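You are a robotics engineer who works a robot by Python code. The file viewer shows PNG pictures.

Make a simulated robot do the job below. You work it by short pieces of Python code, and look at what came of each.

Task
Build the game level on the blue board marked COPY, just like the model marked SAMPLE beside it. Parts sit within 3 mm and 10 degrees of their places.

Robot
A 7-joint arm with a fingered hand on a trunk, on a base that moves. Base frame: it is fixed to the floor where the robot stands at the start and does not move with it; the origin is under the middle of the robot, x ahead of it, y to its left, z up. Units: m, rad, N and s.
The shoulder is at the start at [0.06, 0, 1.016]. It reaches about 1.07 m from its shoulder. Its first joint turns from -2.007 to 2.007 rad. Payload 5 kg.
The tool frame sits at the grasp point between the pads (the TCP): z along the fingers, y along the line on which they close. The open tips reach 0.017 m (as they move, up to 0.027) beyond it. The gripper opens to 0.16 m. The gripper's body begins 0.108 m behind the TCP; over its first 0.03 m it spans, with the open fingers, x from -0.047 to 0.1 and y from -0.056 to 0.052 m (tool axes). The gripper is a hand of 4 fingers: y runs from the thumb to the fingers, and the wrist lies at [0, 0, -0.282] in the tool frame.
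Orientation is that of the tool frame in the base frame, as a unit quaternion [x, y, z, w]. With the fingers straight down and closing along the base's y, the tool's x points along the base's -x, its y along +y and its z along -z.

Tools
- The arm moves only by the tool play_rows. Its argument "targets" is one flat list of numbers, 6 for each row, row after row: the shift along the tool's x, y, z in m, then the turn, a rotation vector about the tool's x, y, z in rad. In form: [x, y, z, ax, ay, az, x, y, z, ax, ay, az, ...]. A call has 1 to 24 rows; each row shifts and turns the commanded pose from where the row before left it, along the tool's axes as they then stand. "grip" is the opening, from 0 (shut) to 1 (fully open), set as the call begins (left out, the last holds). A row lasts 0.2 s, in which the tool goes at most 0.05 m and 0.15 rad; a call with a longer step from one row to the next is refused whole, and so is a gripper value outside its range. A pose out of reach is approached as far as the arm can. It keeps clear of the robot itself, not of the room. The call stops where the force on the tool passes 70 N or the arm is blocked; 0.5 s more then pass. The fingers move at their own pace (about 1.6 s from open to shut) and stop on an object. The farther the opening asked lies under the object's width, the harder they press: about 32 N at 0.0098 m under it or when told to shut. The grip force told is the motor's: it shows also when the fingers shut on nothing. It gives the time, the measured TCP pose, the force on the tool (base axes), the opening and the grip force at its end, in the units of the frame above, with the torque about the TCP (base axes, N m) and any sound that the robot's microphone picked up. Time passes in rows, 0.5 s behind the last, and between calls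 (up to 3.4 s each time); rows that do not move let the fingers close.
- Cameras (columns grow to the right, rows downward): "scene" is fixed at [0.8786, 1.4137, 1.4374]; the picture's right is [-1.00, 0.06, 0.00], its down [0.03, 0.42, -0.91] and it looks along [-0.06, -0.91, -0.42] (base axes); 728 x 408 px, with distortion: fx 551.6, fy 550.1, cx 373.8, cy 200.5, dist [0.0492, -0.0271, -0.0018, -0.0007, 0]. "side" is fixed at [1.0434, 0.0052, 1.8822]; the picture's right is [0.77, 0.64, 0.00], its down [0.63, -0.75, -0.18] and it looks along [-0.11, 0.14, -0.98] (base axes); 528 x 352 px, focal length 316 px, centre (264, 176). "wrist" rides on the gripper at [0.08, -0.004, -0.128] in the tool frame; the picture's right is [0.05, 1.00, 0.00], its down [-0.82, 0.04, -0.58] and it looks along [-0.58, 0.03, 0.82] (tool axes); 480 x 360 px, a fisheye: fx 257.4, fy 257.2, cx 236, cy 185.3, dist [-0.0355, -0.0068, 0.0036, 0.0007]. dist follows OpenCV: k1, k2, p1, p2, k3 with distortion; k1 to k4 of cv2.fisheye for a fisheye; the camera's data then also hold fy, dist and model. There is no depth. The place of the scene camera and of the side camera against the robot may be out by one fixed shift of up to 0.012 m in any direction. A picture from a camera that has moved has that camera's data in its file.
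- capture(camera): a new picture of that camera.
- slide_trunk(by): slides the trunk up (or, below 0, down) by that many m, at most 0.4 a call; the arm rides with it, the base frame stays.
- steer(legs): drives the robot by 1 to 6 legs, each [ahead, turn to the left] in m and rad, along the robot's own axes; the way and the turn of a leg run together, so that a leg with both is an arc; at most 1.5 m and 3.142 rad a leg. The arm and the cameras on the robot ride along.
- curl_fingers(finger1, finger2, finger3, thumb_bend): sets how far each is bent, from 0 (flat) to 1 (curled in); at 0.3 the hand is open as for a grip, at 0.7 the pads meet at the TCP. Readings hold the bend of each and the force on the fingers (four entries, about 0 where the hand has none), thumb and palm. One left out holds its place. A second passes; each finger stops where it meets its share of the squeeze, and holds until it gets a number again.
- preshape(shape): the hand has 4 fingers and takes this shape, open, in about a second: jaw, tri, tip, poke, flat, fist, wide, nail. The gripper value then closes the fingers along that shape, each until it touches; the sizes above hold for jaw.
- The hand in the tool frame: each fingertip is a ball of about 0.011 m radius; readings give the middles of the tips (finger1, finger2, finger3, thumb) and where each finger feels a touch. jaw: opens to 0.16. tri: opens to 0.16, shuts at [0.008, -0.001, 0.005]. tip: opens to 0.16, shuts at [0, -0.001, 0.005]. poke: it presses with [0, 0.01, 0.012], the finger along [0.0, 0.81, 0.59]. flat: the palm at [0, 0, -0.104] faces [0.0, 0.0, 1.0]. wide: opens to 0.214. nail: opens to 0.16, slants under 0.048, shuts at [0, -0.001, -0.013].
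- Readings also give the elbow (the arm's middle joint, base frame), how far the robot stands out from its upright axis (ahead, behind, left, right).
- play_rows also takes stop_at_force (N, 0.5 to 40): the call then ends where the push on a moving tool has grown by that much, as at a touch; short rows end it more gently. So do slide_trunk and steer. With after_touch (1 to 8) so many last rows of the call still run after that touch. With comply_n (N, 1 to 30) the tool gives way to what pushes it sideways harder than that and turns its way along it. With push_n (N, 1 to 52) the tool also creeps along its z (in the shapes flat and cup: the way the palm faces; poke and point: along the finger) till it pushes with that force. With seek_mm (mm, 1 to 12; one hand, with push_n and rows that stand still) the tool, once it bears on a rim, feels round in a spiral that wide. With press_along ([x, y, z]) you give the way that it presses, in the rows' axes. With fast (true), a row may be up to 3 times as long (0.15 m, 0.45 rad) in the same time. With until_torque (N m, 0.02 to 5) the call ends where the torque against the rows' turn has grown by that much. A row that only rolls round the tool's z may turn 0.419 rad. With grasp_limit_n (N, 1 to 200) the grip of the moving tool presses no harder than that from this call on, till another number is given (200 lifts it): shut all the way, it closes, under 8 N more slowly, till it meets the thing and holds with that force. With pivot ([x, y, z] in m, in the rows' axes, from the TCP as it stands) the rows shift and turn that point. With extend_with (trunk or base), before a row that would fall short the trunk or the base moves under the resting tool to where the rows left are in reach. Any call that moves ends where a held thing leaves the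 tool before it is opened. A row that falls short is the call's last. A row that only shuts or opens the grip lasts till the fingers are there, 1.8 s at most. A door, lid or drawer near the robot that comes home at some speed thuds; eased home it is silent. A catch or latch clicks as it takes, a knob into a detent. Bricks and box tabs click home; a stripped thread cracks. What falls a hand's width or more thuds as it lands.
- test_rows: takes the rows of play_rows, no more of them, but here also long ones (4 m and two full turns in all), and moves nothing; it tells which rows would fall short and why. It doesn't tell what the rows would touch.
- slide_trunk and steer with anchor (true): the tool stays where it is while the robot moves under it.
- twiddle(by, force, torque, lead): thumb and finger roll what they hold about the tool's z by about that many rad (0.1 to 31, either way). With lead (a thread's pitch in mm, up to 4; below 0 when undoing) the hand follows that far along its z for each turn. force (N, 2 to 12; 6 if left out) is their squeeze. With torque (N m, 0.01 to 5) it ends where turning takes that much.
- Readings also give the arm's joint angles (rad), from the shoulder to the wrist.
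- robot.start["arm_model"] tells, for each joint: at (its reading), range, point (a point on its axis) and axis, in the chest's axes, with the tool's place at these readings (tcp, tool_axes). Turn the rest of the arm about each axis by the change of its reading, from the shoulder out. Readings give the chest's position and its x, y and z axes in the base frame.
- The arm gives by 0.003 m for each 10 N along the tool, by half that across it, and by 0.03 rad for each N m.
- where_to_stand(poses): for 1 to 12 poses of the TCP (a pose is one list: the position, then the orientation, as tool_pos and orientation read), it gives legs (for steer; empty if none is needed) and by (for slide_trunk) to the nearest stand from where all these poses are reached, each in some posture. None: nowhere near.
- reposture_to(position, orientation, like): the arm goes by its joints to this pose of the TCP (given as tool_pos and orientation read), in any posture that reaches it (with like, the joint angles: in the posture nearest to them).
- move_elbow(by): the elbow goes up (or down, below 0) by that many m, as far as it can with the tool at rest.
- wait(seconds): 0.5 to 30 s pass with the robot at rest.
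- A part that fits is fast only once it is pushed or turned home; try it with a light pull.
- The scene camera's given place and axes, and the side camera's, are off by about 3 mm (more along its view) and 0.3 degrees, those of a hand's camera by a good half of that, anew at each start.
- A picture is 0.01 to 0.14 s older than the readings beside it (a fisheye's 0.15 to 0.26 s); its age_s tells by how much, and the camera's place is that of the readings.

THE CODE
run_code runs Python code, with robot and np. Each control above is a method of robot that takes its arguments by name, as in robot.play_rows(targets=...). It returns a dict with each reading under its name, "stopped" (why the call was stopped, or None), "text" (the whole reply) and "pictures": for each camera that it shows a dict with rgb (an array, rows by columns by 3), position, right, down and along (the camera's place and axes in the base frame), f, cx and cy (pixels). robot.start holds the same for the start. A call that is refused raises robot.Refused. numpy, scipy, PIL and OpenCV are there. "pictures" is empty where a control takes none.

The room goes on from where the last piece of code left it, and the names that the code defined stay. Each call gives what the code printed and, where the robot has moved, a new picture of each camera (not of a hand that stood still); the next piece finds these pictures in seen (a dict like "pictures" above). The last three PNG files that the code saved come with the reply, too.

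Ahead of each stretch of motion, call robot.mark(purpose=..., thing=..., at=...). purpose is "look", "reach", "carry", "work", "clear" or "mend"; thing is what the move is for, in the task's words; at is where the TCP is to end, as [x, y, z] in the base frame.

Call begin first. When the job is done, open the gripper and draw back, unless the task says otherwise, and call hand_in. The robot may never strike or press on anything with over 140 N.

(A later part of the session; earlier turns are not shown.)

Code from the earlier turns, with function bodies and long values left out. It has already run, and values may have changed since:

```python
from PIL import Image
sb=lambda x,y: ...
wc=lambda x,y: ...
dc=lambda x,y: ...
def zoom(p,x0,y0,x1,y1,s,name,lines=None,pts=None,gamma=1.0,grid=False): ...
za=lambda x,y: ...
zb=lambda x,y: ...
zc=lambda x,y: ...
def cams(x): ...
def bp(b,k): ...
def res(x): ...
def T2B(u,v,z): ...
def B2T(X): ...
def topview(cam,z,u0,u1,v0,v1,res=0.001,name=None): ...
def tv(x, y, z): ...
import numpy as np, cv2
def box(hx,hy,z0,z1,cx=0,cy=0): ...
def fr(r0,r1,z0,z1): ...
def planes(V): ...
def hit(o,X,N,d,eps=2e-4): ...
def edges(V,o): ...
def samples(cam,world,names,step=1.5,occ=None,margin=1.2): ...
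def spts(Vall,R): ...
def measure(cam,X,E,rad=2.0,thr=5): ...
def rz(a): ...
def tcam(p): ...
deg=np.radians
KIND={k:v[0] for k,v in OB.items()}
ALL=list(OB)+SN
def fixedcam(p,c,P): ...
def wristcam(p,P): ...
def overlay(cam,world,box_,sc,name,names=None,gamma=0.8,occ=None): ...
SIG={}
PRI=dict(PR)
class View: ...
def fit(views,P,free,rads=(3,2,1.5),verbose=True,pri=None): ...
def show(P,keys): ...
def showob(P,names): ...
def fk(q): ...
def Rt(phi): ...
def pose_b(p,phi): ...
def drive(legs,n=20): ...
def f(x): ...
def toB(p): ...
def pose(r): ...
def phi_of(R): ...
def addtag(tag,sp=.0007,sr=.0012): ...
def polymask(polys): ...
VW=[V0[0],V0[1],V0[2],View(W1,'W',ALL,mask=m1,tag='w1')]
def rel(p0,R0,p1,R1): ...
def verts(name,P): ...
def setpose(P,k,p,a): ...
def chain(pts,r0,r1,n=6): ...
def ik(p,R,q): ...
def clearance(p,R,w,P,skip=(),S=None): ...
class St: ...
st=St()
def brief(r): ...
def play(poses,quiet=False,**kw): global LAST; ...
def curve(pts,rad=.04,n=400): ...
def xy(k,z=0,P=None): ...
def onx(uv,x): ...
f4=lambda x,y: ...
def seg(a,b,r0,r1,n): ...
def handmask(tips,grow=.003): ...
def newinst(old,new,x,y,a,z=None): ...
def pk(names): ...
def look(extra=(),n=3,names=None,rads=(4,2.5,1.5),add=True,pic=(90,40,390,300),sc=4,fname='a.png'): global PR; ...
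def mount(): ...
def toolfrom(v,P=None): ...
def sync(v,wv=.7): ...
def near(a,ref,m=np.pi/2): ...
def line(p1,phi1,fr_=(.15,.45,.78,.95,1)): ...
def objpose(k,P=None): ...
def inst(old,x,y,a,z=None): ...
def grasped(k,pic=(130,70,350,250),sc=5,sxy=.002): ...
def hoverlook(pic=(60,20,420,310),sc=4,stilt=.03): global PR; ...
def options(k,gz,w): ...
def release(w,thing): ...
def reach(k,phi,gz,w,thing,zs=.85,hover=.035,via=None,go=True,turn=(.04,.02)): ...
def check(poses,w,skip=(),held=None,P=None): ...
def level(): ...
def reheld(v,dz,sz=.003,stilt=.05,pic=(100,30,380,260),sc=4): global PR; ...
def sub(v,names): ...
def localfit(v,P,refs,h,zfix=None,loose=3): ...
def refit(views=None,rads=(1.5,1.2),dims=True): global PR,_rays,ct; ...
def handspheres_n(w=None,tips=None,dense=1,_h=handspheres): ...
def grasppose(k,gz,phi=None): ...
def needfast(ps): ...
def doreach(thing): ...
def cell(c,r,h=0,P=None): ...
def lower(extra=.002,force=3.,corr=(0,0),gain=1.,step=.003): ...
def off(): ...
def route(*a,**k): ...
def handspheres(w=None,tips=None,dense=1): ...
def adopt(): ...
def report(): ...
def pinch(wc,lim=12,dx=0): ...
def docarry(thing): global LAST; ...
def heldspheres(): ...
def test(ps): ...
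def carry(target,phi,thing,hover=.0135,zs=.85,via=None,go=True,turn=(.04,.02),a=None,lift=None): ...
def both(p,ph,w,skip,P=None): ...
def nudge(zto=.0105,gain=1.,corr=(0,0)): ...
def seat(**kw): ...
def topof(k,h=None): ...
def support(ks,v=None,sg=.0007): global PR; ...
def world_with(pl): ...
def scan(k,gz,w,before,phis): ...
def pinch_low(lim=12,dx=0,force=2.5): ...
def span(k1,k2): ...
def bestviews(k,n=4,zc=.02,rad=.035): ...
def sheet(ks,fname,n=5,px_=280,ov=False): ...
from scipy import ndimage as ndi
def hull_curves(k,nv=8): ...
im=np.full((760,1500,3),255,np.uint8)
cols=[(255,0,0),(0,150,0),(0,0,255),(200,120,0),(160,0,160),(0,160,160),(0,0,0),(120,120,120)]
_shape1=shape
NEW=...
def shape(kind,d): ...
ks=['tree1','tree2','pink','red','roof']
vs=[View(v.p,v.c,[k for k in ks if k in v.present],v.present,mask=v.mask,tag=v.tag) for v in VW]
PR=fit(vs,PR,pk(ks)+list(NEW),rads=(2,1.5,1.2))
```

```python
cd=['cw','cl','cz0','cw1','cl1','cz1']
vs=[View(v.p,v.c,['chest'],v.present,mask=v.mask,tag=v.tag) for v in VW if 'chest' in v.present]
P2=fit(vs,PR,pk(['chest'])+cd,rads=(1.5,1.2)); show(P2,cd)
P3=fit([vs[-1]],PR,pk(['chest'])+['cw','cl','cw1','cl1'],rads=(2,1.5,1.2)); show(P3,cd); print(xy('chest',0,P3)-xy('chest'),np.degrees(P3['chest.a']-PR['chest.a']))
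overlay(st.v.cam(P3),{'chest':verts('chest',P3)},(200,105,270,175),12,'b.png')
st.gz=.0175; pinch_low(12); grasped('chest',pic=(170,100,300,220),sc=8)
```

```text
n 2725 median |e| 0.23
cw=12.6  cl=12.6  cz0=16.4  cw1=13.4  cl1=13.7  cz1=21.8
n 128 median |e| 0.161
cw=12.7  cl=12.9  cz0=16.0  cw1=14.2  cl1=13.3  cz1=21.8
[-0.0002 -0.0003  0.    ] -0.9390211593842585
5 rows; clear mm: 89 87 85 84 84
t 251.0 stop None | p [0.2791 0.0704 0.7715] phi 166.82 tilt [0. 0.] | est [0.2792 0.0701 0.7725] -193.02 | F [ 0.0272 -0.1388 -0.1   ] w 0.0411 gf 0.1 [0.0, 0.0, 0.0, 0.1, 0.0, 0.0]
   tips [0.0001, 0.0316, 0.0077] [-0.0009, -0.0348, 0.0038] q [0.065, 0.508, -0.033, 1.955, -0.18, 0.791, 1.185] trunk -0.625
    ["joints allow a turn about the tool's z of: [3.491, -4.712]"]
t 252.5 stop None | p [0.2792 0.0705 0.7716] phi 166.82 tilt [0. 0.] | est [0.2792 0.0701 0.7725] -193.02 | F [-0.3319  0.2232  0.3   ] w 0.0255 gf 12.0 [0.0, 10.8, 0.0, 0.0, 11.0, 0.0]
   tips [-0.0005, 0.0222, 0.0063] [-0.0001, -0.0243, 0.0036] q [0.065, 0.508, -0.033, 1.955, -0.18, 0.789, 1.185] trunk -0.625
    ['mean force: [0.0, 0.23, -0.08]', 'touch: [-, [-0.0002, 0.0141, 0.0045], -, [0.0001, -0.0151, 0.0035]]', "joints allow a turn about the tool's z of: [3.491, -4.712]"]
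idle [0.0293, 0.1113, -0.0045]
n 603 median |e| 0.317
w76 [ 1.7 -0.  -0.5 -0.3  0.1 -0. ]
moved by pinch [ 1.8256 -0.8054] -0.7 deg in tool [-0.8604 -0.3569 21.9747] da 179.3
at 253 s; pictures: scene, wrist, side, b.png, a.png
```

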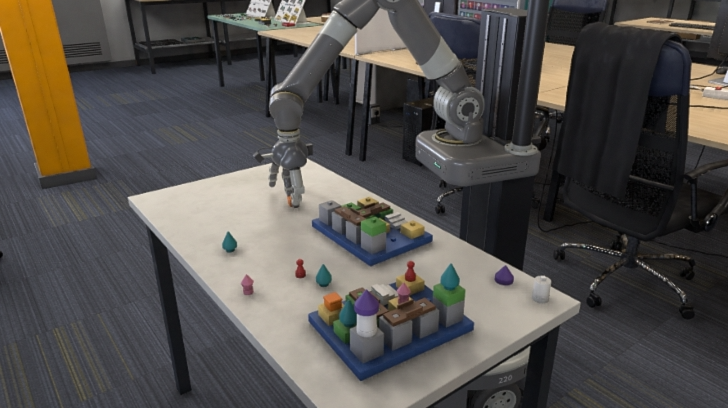

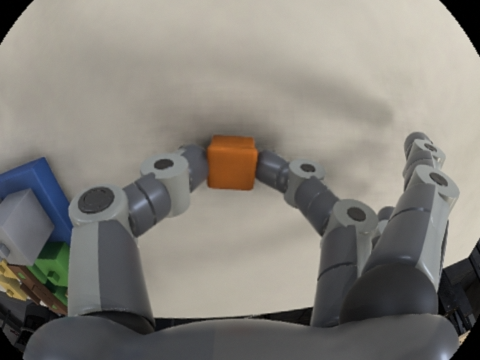

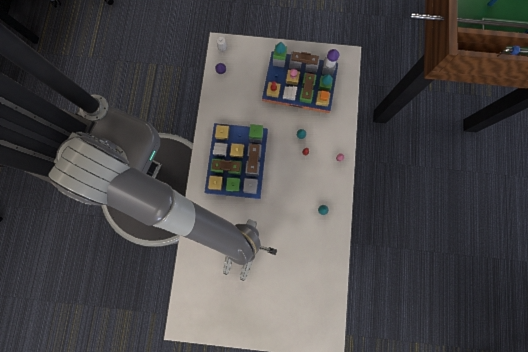

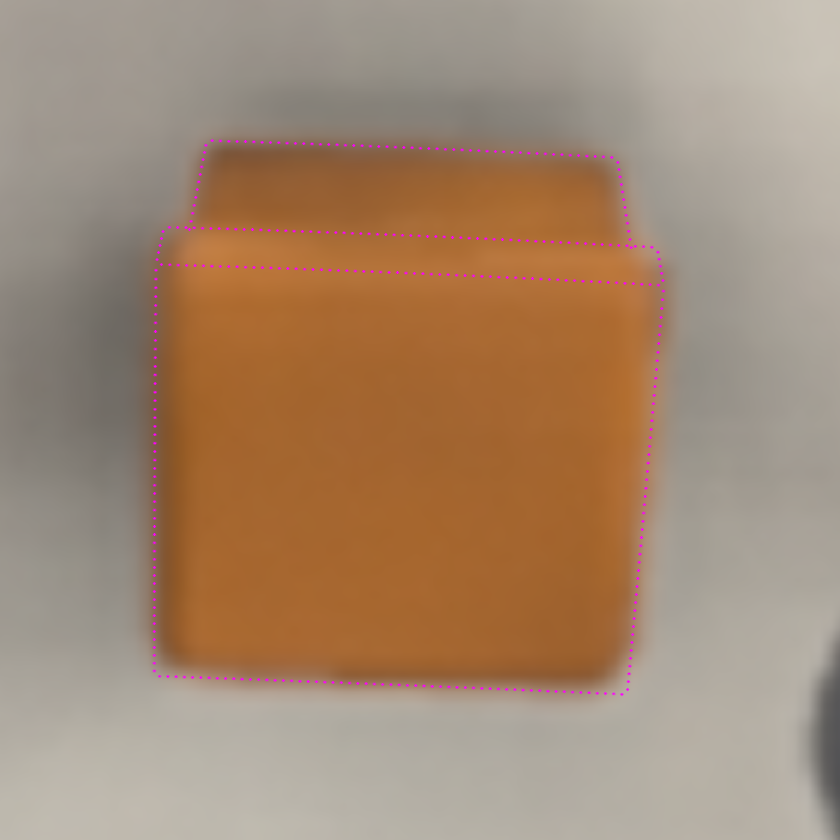

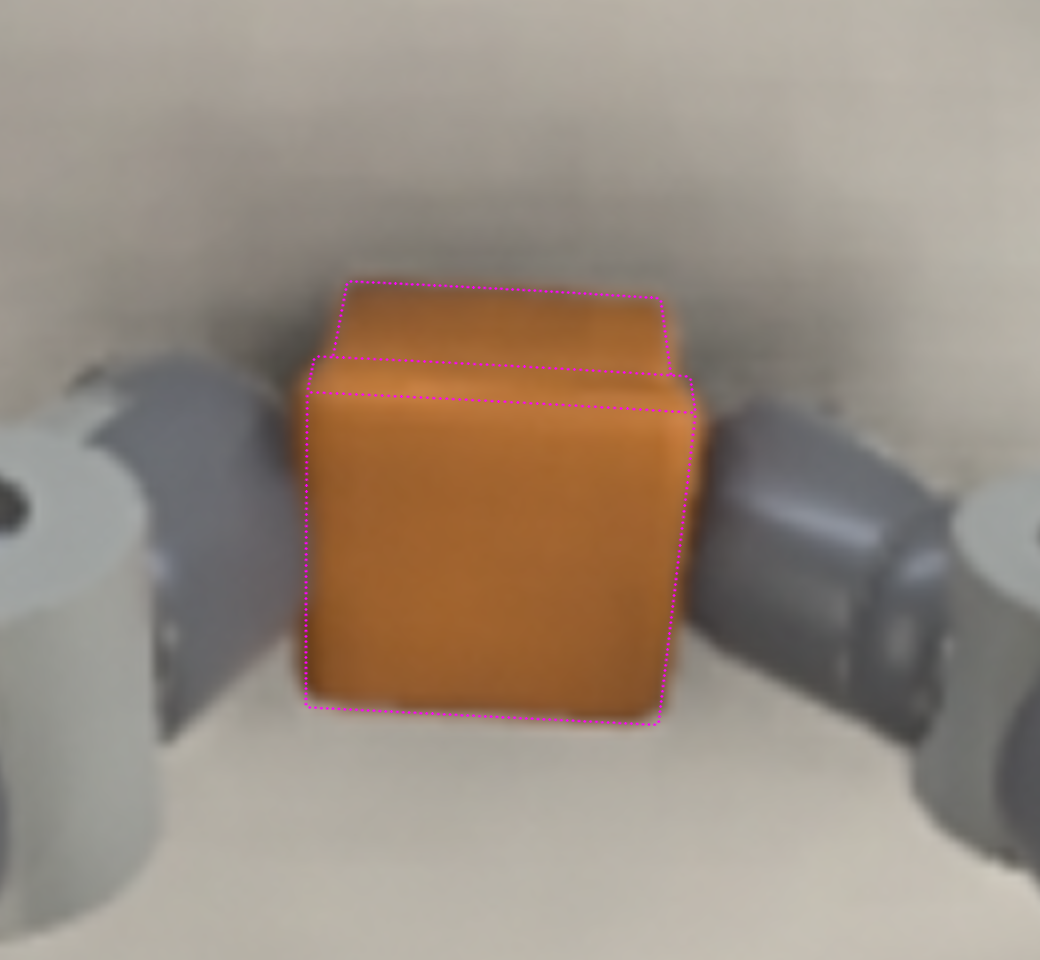

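```python
_shape2=shape
def shape(kind,d):
    if kind=='chest': return [box(d['cw'],d['cw'],0,d['cz0']),box(d['cw1'],d['cl1'],d['cz0'],d['cz1'])]
    return _shape2(kind,d)
h=st.held; v=VW[-1]; p0=xy(h)
for k,x,s in (('cw',.013,.001),('cw1',.0144,.0005),('cl1',.014,.001),('cz0',.0165,.002),('cz1',.021,.002)): PR[k]=PRI[k]=x; SIG[k]=s
PR=fit([View(v.p,'W',[h],ALL,mask=v.mask,tag=v.tag)],PR,pk([h])+['cw','cw1','cl1','cz0','cz1'],rads=(2,1.5,1.2)); show(PR,cd); print((xy(h)-p0)*1000,np.degrees(PR[h+'.a']-st.phi),{k:round(x*1000,2) for k,x in fit.sd.items()})
overlay(v.cam(PR),{h:verts(h,PR)},(195,125,270,200),12,'a.png'); st.v=v; adopt(); print(st.int*1000)
t=topof('Y2_14'); t[2]=cell(3,0,.0245)[2]; print(t,cell(3,0,.024))
carry(t,-180,'chest',zs=.85,go=False); test(st.ps)
```

```text
n 130 median |e| 0.163
cw=13.0  cl=12.6  cz0=19.9  cw1=14.3  cl1=14.6  cz1=20.1
[-0.0598 -0.3012  0.    ] 178.45004148627768 {'chest_72.x': np.float64(0.11), 'chest_72.y': np.float64(0.18), 'chest_72.a': np.float64(6.09), 'cw': np.float64(0.13), 'cw1': np.float64(0.15), 'cl1': np.float64(0.08), 'cz0': np.float64(0.44), 'cz1': np.float64(0.32)}
[-1.1673 -0.3472 21.9741]
[ 0.091  -0.0596  0.7957] [ 0.091  -0.0595  0.7952]
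14 rows; clear mm: 89 91 96 102 80 57 48 39 31 24 13 6:Y2_14 6:Y2_14 6:Y2_14
phi -178.4883713879339 a -0.03832990165623238
at the seat:  -178: 3 G3_39 / 4 Y2_14
every row is in reach
fingertips at the last pose, as now bent (base frame): [[0.893, -0.051, 0.836], [0.817, 0.005, 0.825], [0.845, -0.086, 0.836], [0.79, 0.043, 0.827]]
at 253 s; pictures: scene, wrist, side, a.png
```

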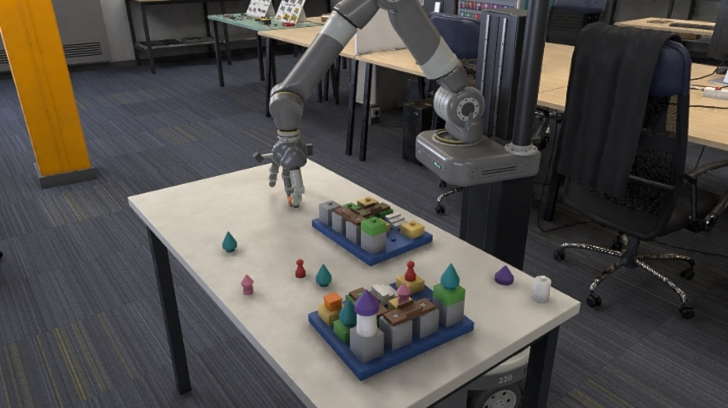

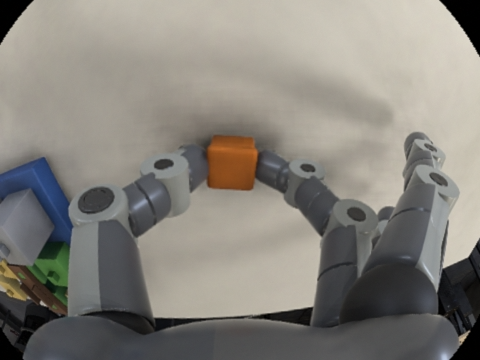

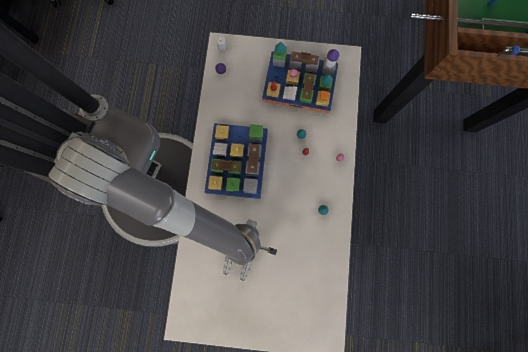

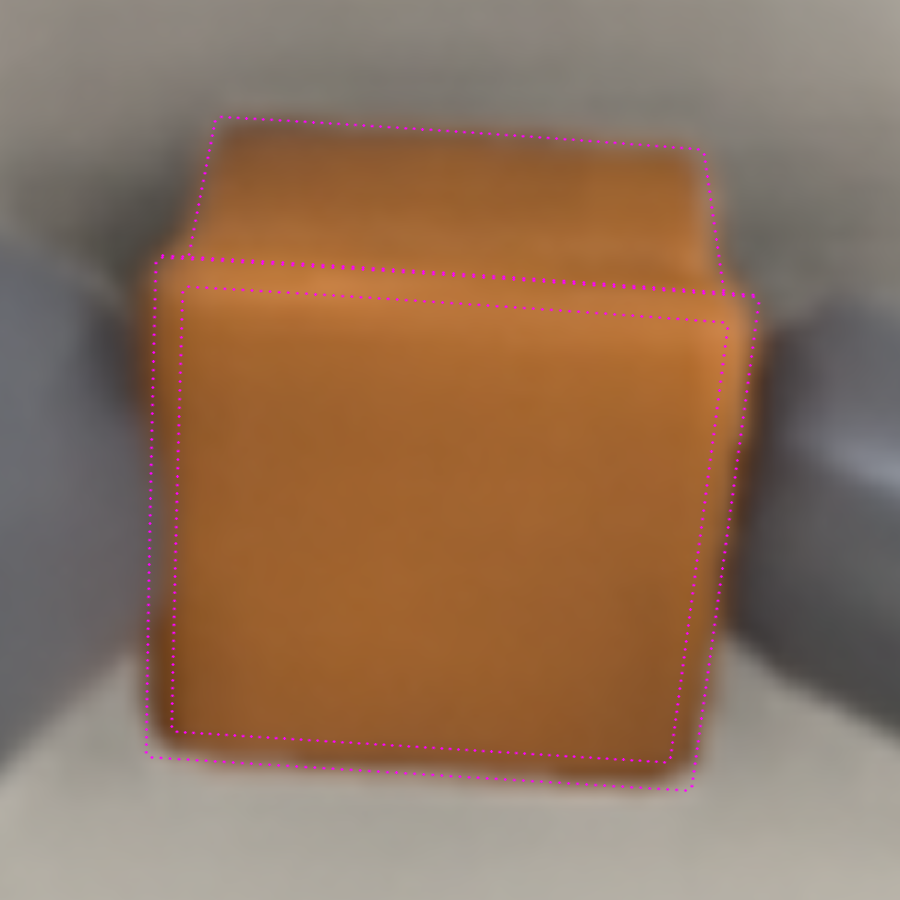

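```python
PR['cw1']=PRI['cw1']=.0145
docarry('chest'); support(['Y2_14'],sg=.0004); t=np.r_[topof('Y2_14')[:2],t[2]]; st.target=(t,st.target[1]); print(off()*1000)
overlay(st.v.cam(PR),{k:verts(k,PR) for k in ALL},(180,100,290,215),9,'b.png')
```

```text
t 255.5 stop None | p [ 0.0905 -0.0604  0.8311] phi -178.17 tilt [0.0006 0.0019] | est [ 0.091  -0.059   0.8312] -178.49 | F [-0.8041  0.0586  0.3   ] w 0.0244 gf 12.3 [0.1, 10.7, 0.0, 0.1, 10.7, 0.1]
   tips [-0.0012, 0.0205, 0.0055] [0.0005, -0.0245, 0.0038] q [-0.18, 0.058, 0.117, 2.431, -0.204, 0.757, 1.349] trunk -0.625
    ['mean force: [-0.18, -0.13, -0.46]', 'touch: [-, [0.0002, 0.0136, 0.0043], -, [0.0, -0.0155, 0.0034]]', "joints allow a turn about the tool's z of: [1.571, -4.363]"]
idle [0.0294, 0.0953, 0.0035]
n 2162 median |e| 0.28
n 161 median |e| 0.261
w77 [-0.3  0.9  0.1  0.9 -0.4 -1.1] held - predicted [-0.24  0.12 -0.13] da -0.7 tilt deg [-0.1 -0.1]
held - target [-0.89 -1.91 12.56] yaw -0.4
n 137 median |e| 0.248
Y2_14 moved [-0.05  0.43  0.  ] yaw 0.2 sd [np.float64(0.08), np.float64(0.07)]
[-0.8466 -2.3369 12.5556]
at 256 s; pictures: scene, wrist, side, a.png, b.png
```

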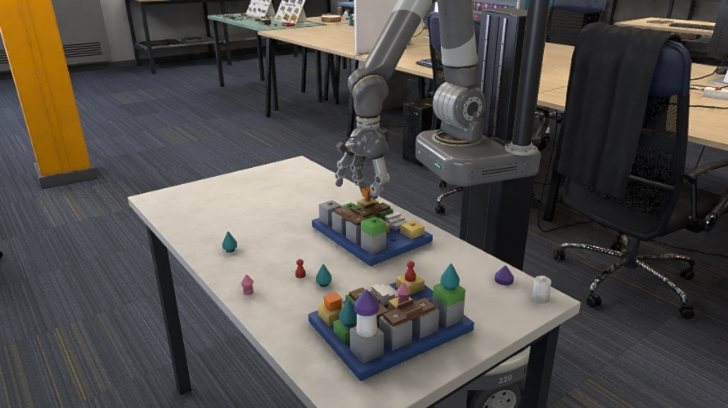

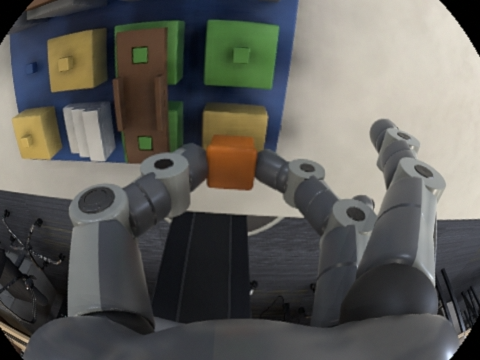

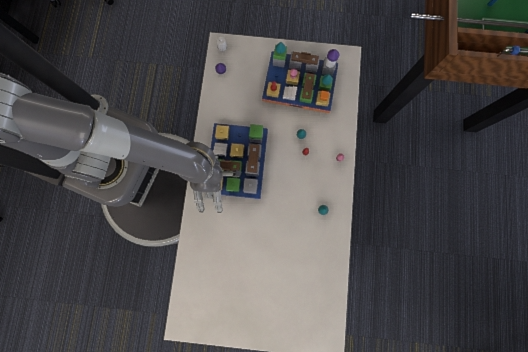

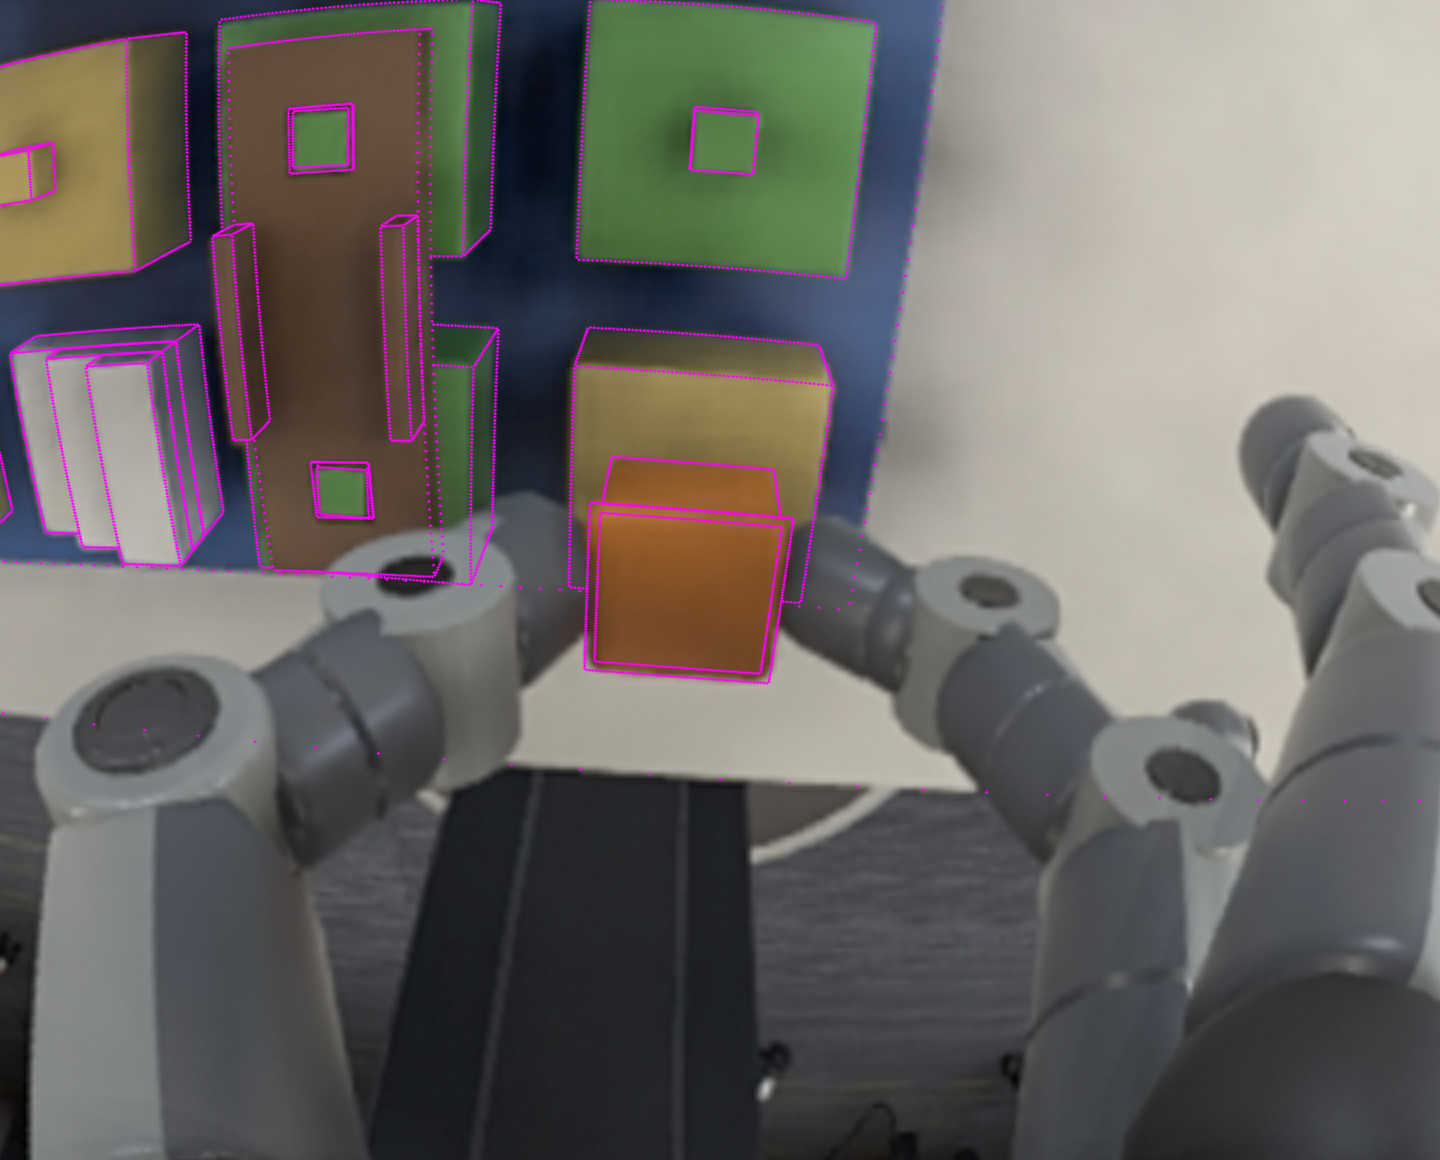

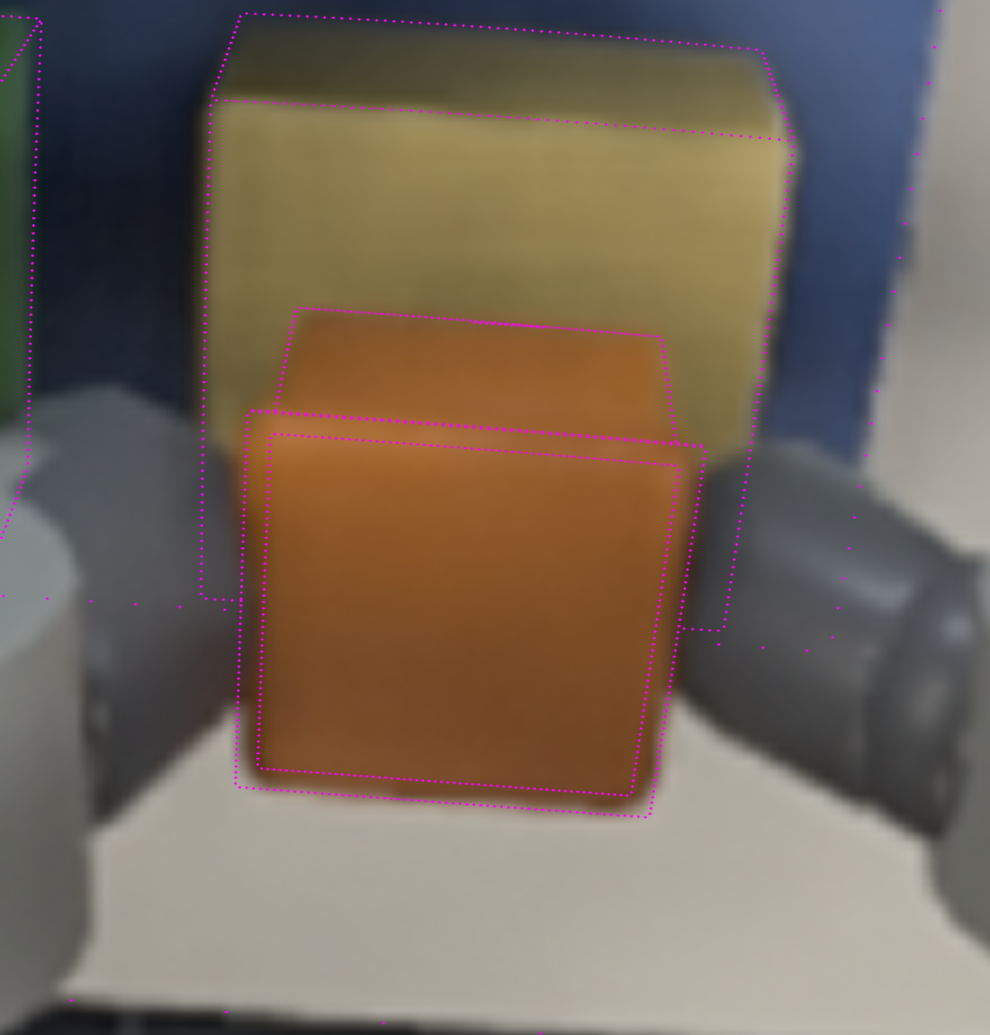

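```python
st.target=(t-[0,.0002,0],st.target[1])
nudge(.0102,gain=.85)
if np.abs(off()[:2]).max()<.0013: lower(gain=.8,force=2.5,extra=.001)
```

```text
n 2198 median |e| 0.286
n 147 median |e| 0.24
w78 [ 0.3  0.3  0.3  0.7 -1.1 -0.6] held - predicted [-0.26  0.12 -0.12] da -1.1 tilt deg [-0.2  0.4]
held - target [-0.47  0.67  9.58] yaw -0.8
asked [ 0.72  1.82 -2.36] got [ 0.38  2.81 -2.97] F [0.8, 0.6, 0.3]
t 258.8 stop None | p [ 0.0896 -0.0584  0.8168] phi -178.17 tilt [-0.0014  0.0025] | est [ 0.0917 -0.0584  0.8173] -178.26 | F [-0.0286 -0.2218  0.6   ] w 0.0244 gf 12.1 [0.0, 10.7, 0.0, 0.0, 10.9, 0.1]
   tips [-0.0012, 0.0205, 0.0055] [0.0005, -0.0245, 0.0038] q [-0.18, 0.093, 0.115, 2.435, -0.199, 0.712, 1.367] trunk -0.625
    ['touch: [-, [0.0001, 0.0143, 0.0042], -, [0.0006, -0.0148, 0.0039]]', "joints allow a turn about the tool's z of: [1.571, -5.061]"]
n 2206 median |e| 0.293
n 168 median |e| 0.218
w79 [-1.  -0.7  0.6  0.3  0.6 -0.7] held - predicted [-0.1  -0.23 -0.11] da 0.3 tilt deg [-1.4 -0.5]
held - target [ 0.08 -0.62  0.2 ] yaw 0.7
at 259 s; pictures: scene, wrist, side, a.png
```

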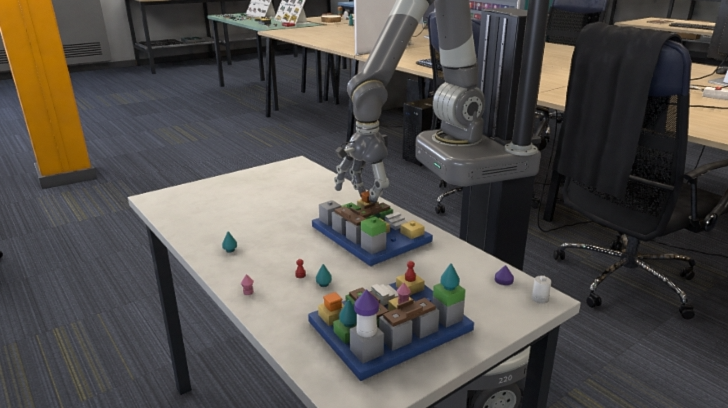

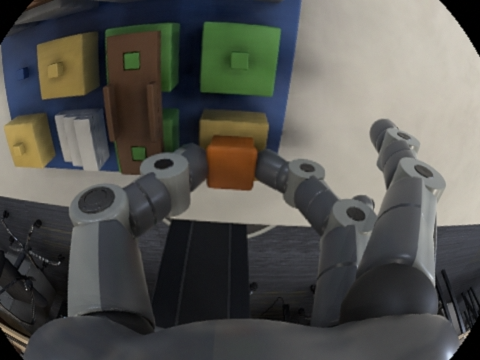

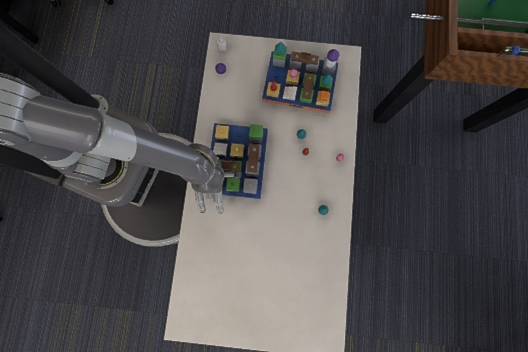

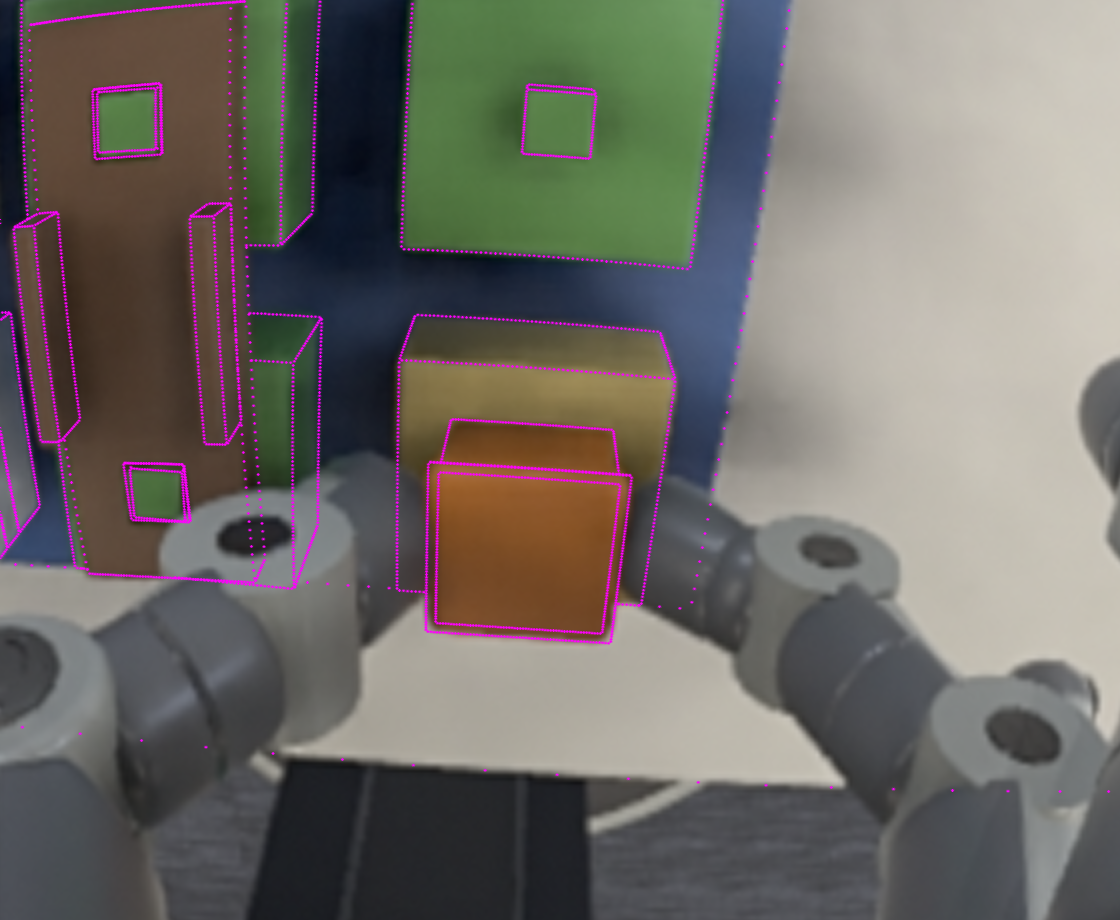

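```python
release(.042,'chest'); st.off=np.zeros(2)
for ph in(-180,-165,-150): print(both(xy('tree2',PR['zt']+.0205),deg(ph),.054,('tree2',)))
scan_=lambda k,gz,w,phis,tgt,sup:[print('  ',both(tgt+[0,0,gz+.005],deg(ph),w,(k,)+tuple(sup))) for ph in phis]
scan_('tree2',.0153,.048,range(-220,-139,10),cell(3,1,.024),['G1b_4'])
reach('tree2',-175,.0153,.054,'tree',zs=.868,hover=.055,go=False); test(st.ps); print(np.array([np.r_[q[0],np.degrees(q[1])] for q in st.ps]).round(3))
```

```text
t 260.2 stop None | p [ 0.0895 -0.0582  0.8169] phi -178.17 tilt [0.0006 0.0019] | est [ 0.0916 -0.0585  0.8177] -178.21 | F [-0.8284  0.9185 -0.9   ] w 0.0416 gf 0.1 [0.0, 0.0, 0.0, 0.1, 0.1, 0.1]
   tips [0.0005, 0.0305, 0.0066] [-0.0003, -0.0339, 0.0041] q [-0.18, 0.093, 0.115, 2.435, -0.199, 0.712, 1.367] trunk -0.625
    ['mean force: [0.01, -0.18, -0.02]', "joints allow a turn about the tool's z of: [1.571, -5.061]"]
idle [0.0294, 0.1224, -0.0133]
 -180: 114 pink / 117 pink
 -165: 123 pink / 125 pink
 -150: 136 pink / 137 pink
    -220: 2 S2_48 / 5 S2_48
    -210: 2 G2_33 / 8 S2_48
    -200: 1 G2_33 / 8 G2_33
    -190: 1 G2_33 / 7 G2_33
    -180: 1 G2_33 / 8 G2_33
    -170: 1 br2_71 / 6 br2_71
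    -160: 0 br2_71 / 6 br2_71
    -150: 2 G2_33 / 7 br2_71
    -140: 5 G2_33 / 5 S1_44
17 rows; clear mm: 1:br2_71 7:br2_71 21 35 28 27 28 43 77 97 70 58 44 34 29 29 29
phi -175.0
every row is in reach
fingertips at the last pose, as now bent (base frame): [[1.256, 0.115, 0.839], [1.175, 0.167, 0.82], [1.21, 0.077, 0.84], [1.135, 0.218, 0.822]]
[[   0.092   -0.058    0.828 -178.213]
 [   0.092   -0.056    0.846 -178.213]
 [   0.094   -0.04     0.864 -178.196]
 [   0.099   -0.007    0.868 -178.027]
 [   0.104    0.032    0.868 -177.653]
 [   0.11     0.073    0.868 -177.258]
 [   0.115    0.113    0.868 -176.862]
 [   0.121    0.154    0.868 -176.467]
 [   0.126    0.194    0.868 -176.072]
 [   0.132    0.235    0.868 -175.677]
 [   0.137    0.274    0.868 -175.301]
 [   0.142    0.305    0.865 -175.069]
 [   0.144    0.322    0.85  -175.002]
 [   0.145    0.326    0.834 -175.   ]
 [   0.145    0.327    0.825 -175.   ]
 [   0.145    0.327    0.825 -175.   ]
 [   0.145    0.327    0.825 -175.   ]]
at 260 s; pictures: scene, wrist, side
```

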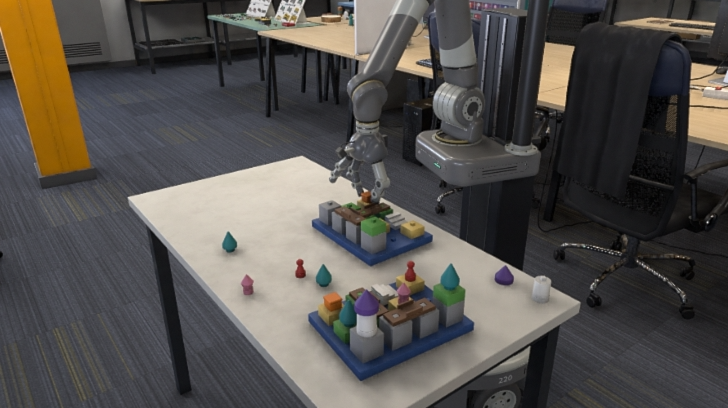

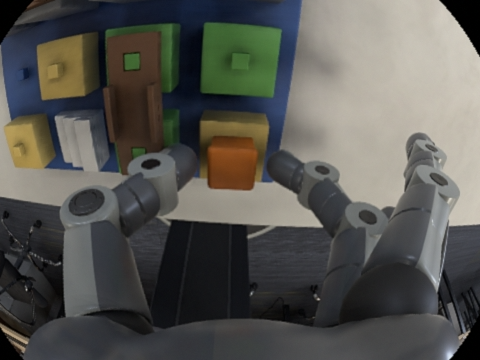

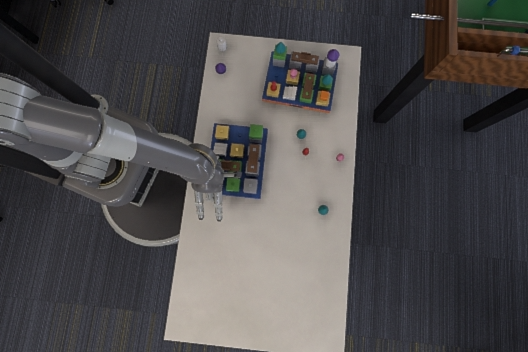

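```python
reach('tree2',-150,.0153,.049,'tree',zs=.868,hover=.03,go=False); test(st.ps)
if st.worst>.0015: doreach('tree')
```

```text
18 rows; clear mm: 4:br2_71 8:br2_71 21 35 32 27 25 34 62 94 65 52 40 27 20 16 16 16
phi -150.0
every row is in reach
fingertips at the last pose, as now bent (base frame): [[1.279, 0.164, 0.814], [1.184, 0.178, 0.795], [1.253, 0.11, 0.815], [1.126, 0.207, 0.797]]
t 263.9 stop None | p [0.1462 0.3264 0.8016] phi -150.32 tilt [0.0001 0.002 ] | est [0.1452 0.3268 0.8007] -150.00 | F [-0.9185 -0.8284 -0.5   ] w 0.0486 gf 0.0 [0.0, 0.0, 0.0, 0.0, 0.0, 0.1]
   tips [0.0004, 0.0351, 0.006] [0.0, -0.0371, 0.0041] q [-0.15, 0.986, 0.14, 0.984, -0.522, 1.395, 0.635] trunk -0.625
    ['mean force: [0.26, 0.14, -0.31]', "joints allow a turn about the tool's z of: [3.316, -3.84]"]
n 609 median |e| 0.383
w80 [-0.3 -0.2 -0.9  2.1 -1.2 -1.2]
shift [0.7153 0.0551] 0.0
at 264 s; pictures: scene, wrist, side, a.png
```

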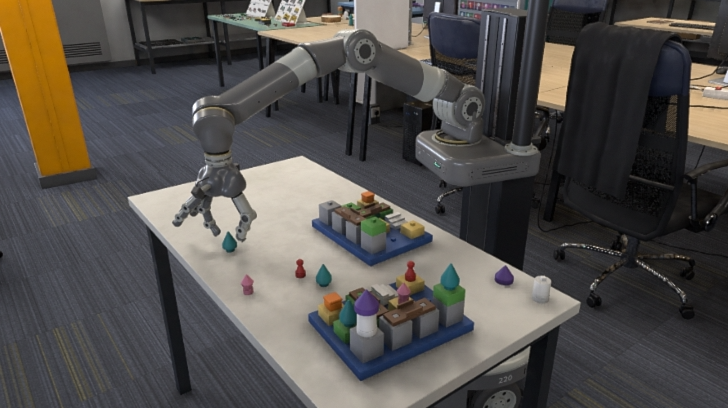

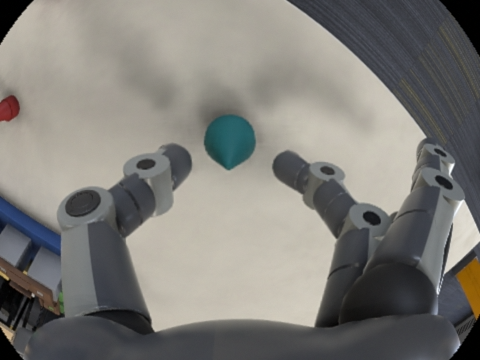

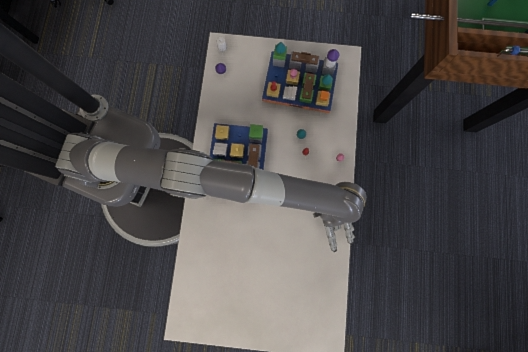

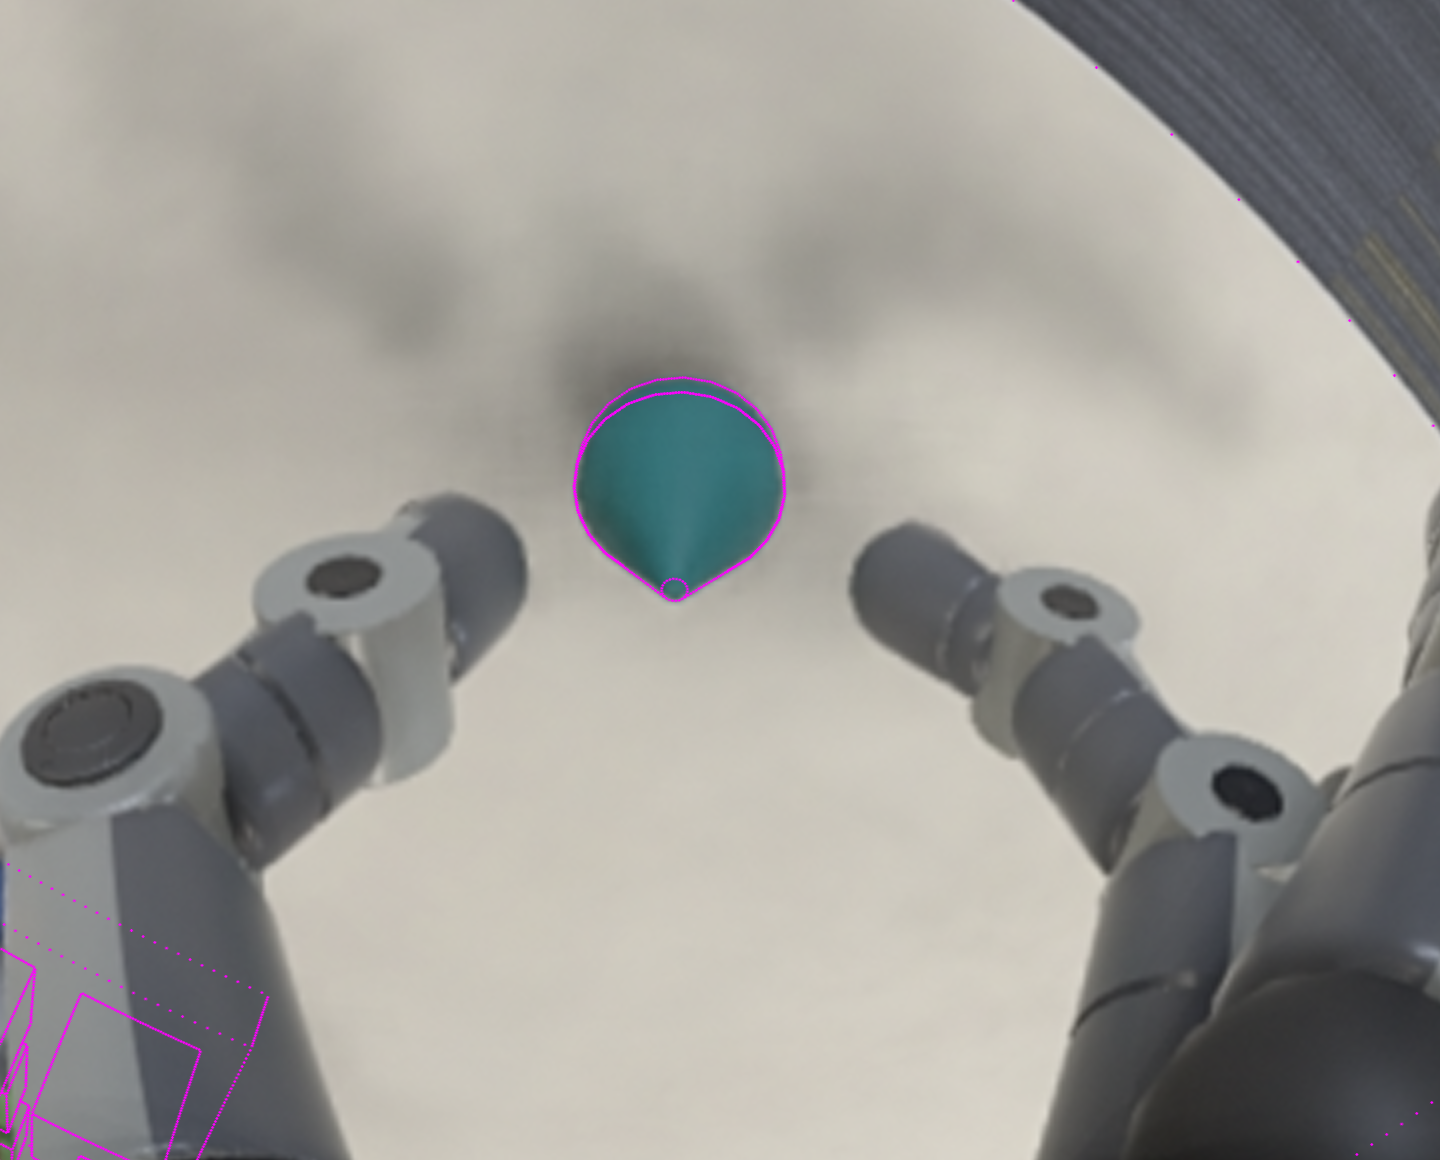

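```python
st.gz=.0155; pinch_low(11); grasped('tree2',pic=(170,100,300,230),sc=8)
t=topof('G1b_4'); t[2]=cell(3,1,.0245)[2]; print(t,cell(3,1,.024))
carry(t,-147,'tree',zs=.865,go=False,via=None); test(st.ps); print(np.array([np.r_[q[0],np.degrees(q[1])] for q in st.ps]).round(3))
```

```text
5 rows; clear mm: 146 143 139 138 138
t 265.5 stop None | p [0.145  0.3296 0.7718] phi -150.32 tilt [0.0001 0.002 ] | est [0.1455 0.327  0.7705] -150.00 | F [-0.7239 -0.7183  1.1   ] w 0.0486 gf 0.2 [0.1, 0.1, 0.0, 0.0, 0.1, 0.0]
   tips [0.0004, 0.0351, 0.006] [0.0, -0.0371, 0.0041] q [-0.154, 1.025, 0.14, 0.986, -0.51, 1.346, 0.658] trunk -0.625
    ["joints allow a turn about the tool's z of: [3.142, -3.84]"]
t 267.0 stop None | p [0.1451 0.3297 0.7715] phi -150.32 tilt [0.0001 0.002 ] | est [0.1455 0.327  0.7705] -150.00 | F [ 0.6367 -0.3076  0.5   ] w 0.031 gf 10.9 [0.1, 10.0, 0.1, 0.1, 10.1, 0.0]
   tips [-0.0001, 0.0266, 0.006] [0.0004, -0.0275, 0.0045] q [-0.154, 1.025, 0.14, 0.986, -0.508, 1.344, 0.658] trunk -0.625
    ['mean force: [0.0, -0.19, 0.02]', 'touch: [-, [-0.001, 0.0178, 0.0054], -, [0.0012, -0.0182, 0.0044]]', "joints allow a turn about the tool's z of: [3.142, -3.84]"]
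idle [0.0304, 0.1127, -0.0047]
n 424 median |e| 0.279
w81 [ 0.2 -0.3 -1.3  2.3 -1.7 -0.4]
moved by pinch [1.3852 0.2983] 0.0 deg in tool [-0.7073  0.2939 20.7818] da 150.1
[0.0905 0.0027 0.7957] [0.0911 0.0025 0.7952]
17 rows; clear mm: 140 144 151 161 167 136 102 64 33 18 17 17 18 13 6:G1b_4 6:G1b_4 6:G1b_4
phi -147.0 a 3.0854183013082808
at the seat:  -147: 2 G2_33 / 2 G1b_4
every row is in reach
fingertips at the last pose, as now bent (base frame): [[0.97, 0.042, 0.836], [0.88, 0.048, 0.825], [0.947, -0.013, 0.836], [0.83, 0.07, 0.826]]
[[   0.145    0.327    0.781 -150.085]
 [   0.145    0.327    0.798 -150.085]
 [   0.145    0.327    0.822 -150.073]
 [   0.144    0.32     0.852 -149.919]
 [   0.138    0.286    0.865 -149.556]
 [   0.132    0.247    0.865 -149.164]
 [   0.125    0.208    0.865 -148.773]
 [   0.118    0.169    0.865 -148.382]
 [   0.112    0.129    0.865 -147.99 ]
 [   0.105    0.09     0.865 -147.599]
 [   0.099    0.054    0.865 -147.244]
 [   0.094    0.026    0.863 -147.049]
 [   0.091    0.009    0.851 -147.   ]
 [   0.09     0.004    0.837 -147.   ]
 [   0.09     0.003    0.83  -147.   ]
 [   0.09     0.003    0.83  -147.   ]
 [   0.09     0.003    0.83  -147.   ]]
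at 267 s; pictures: scene, wrist, side, a.png
```

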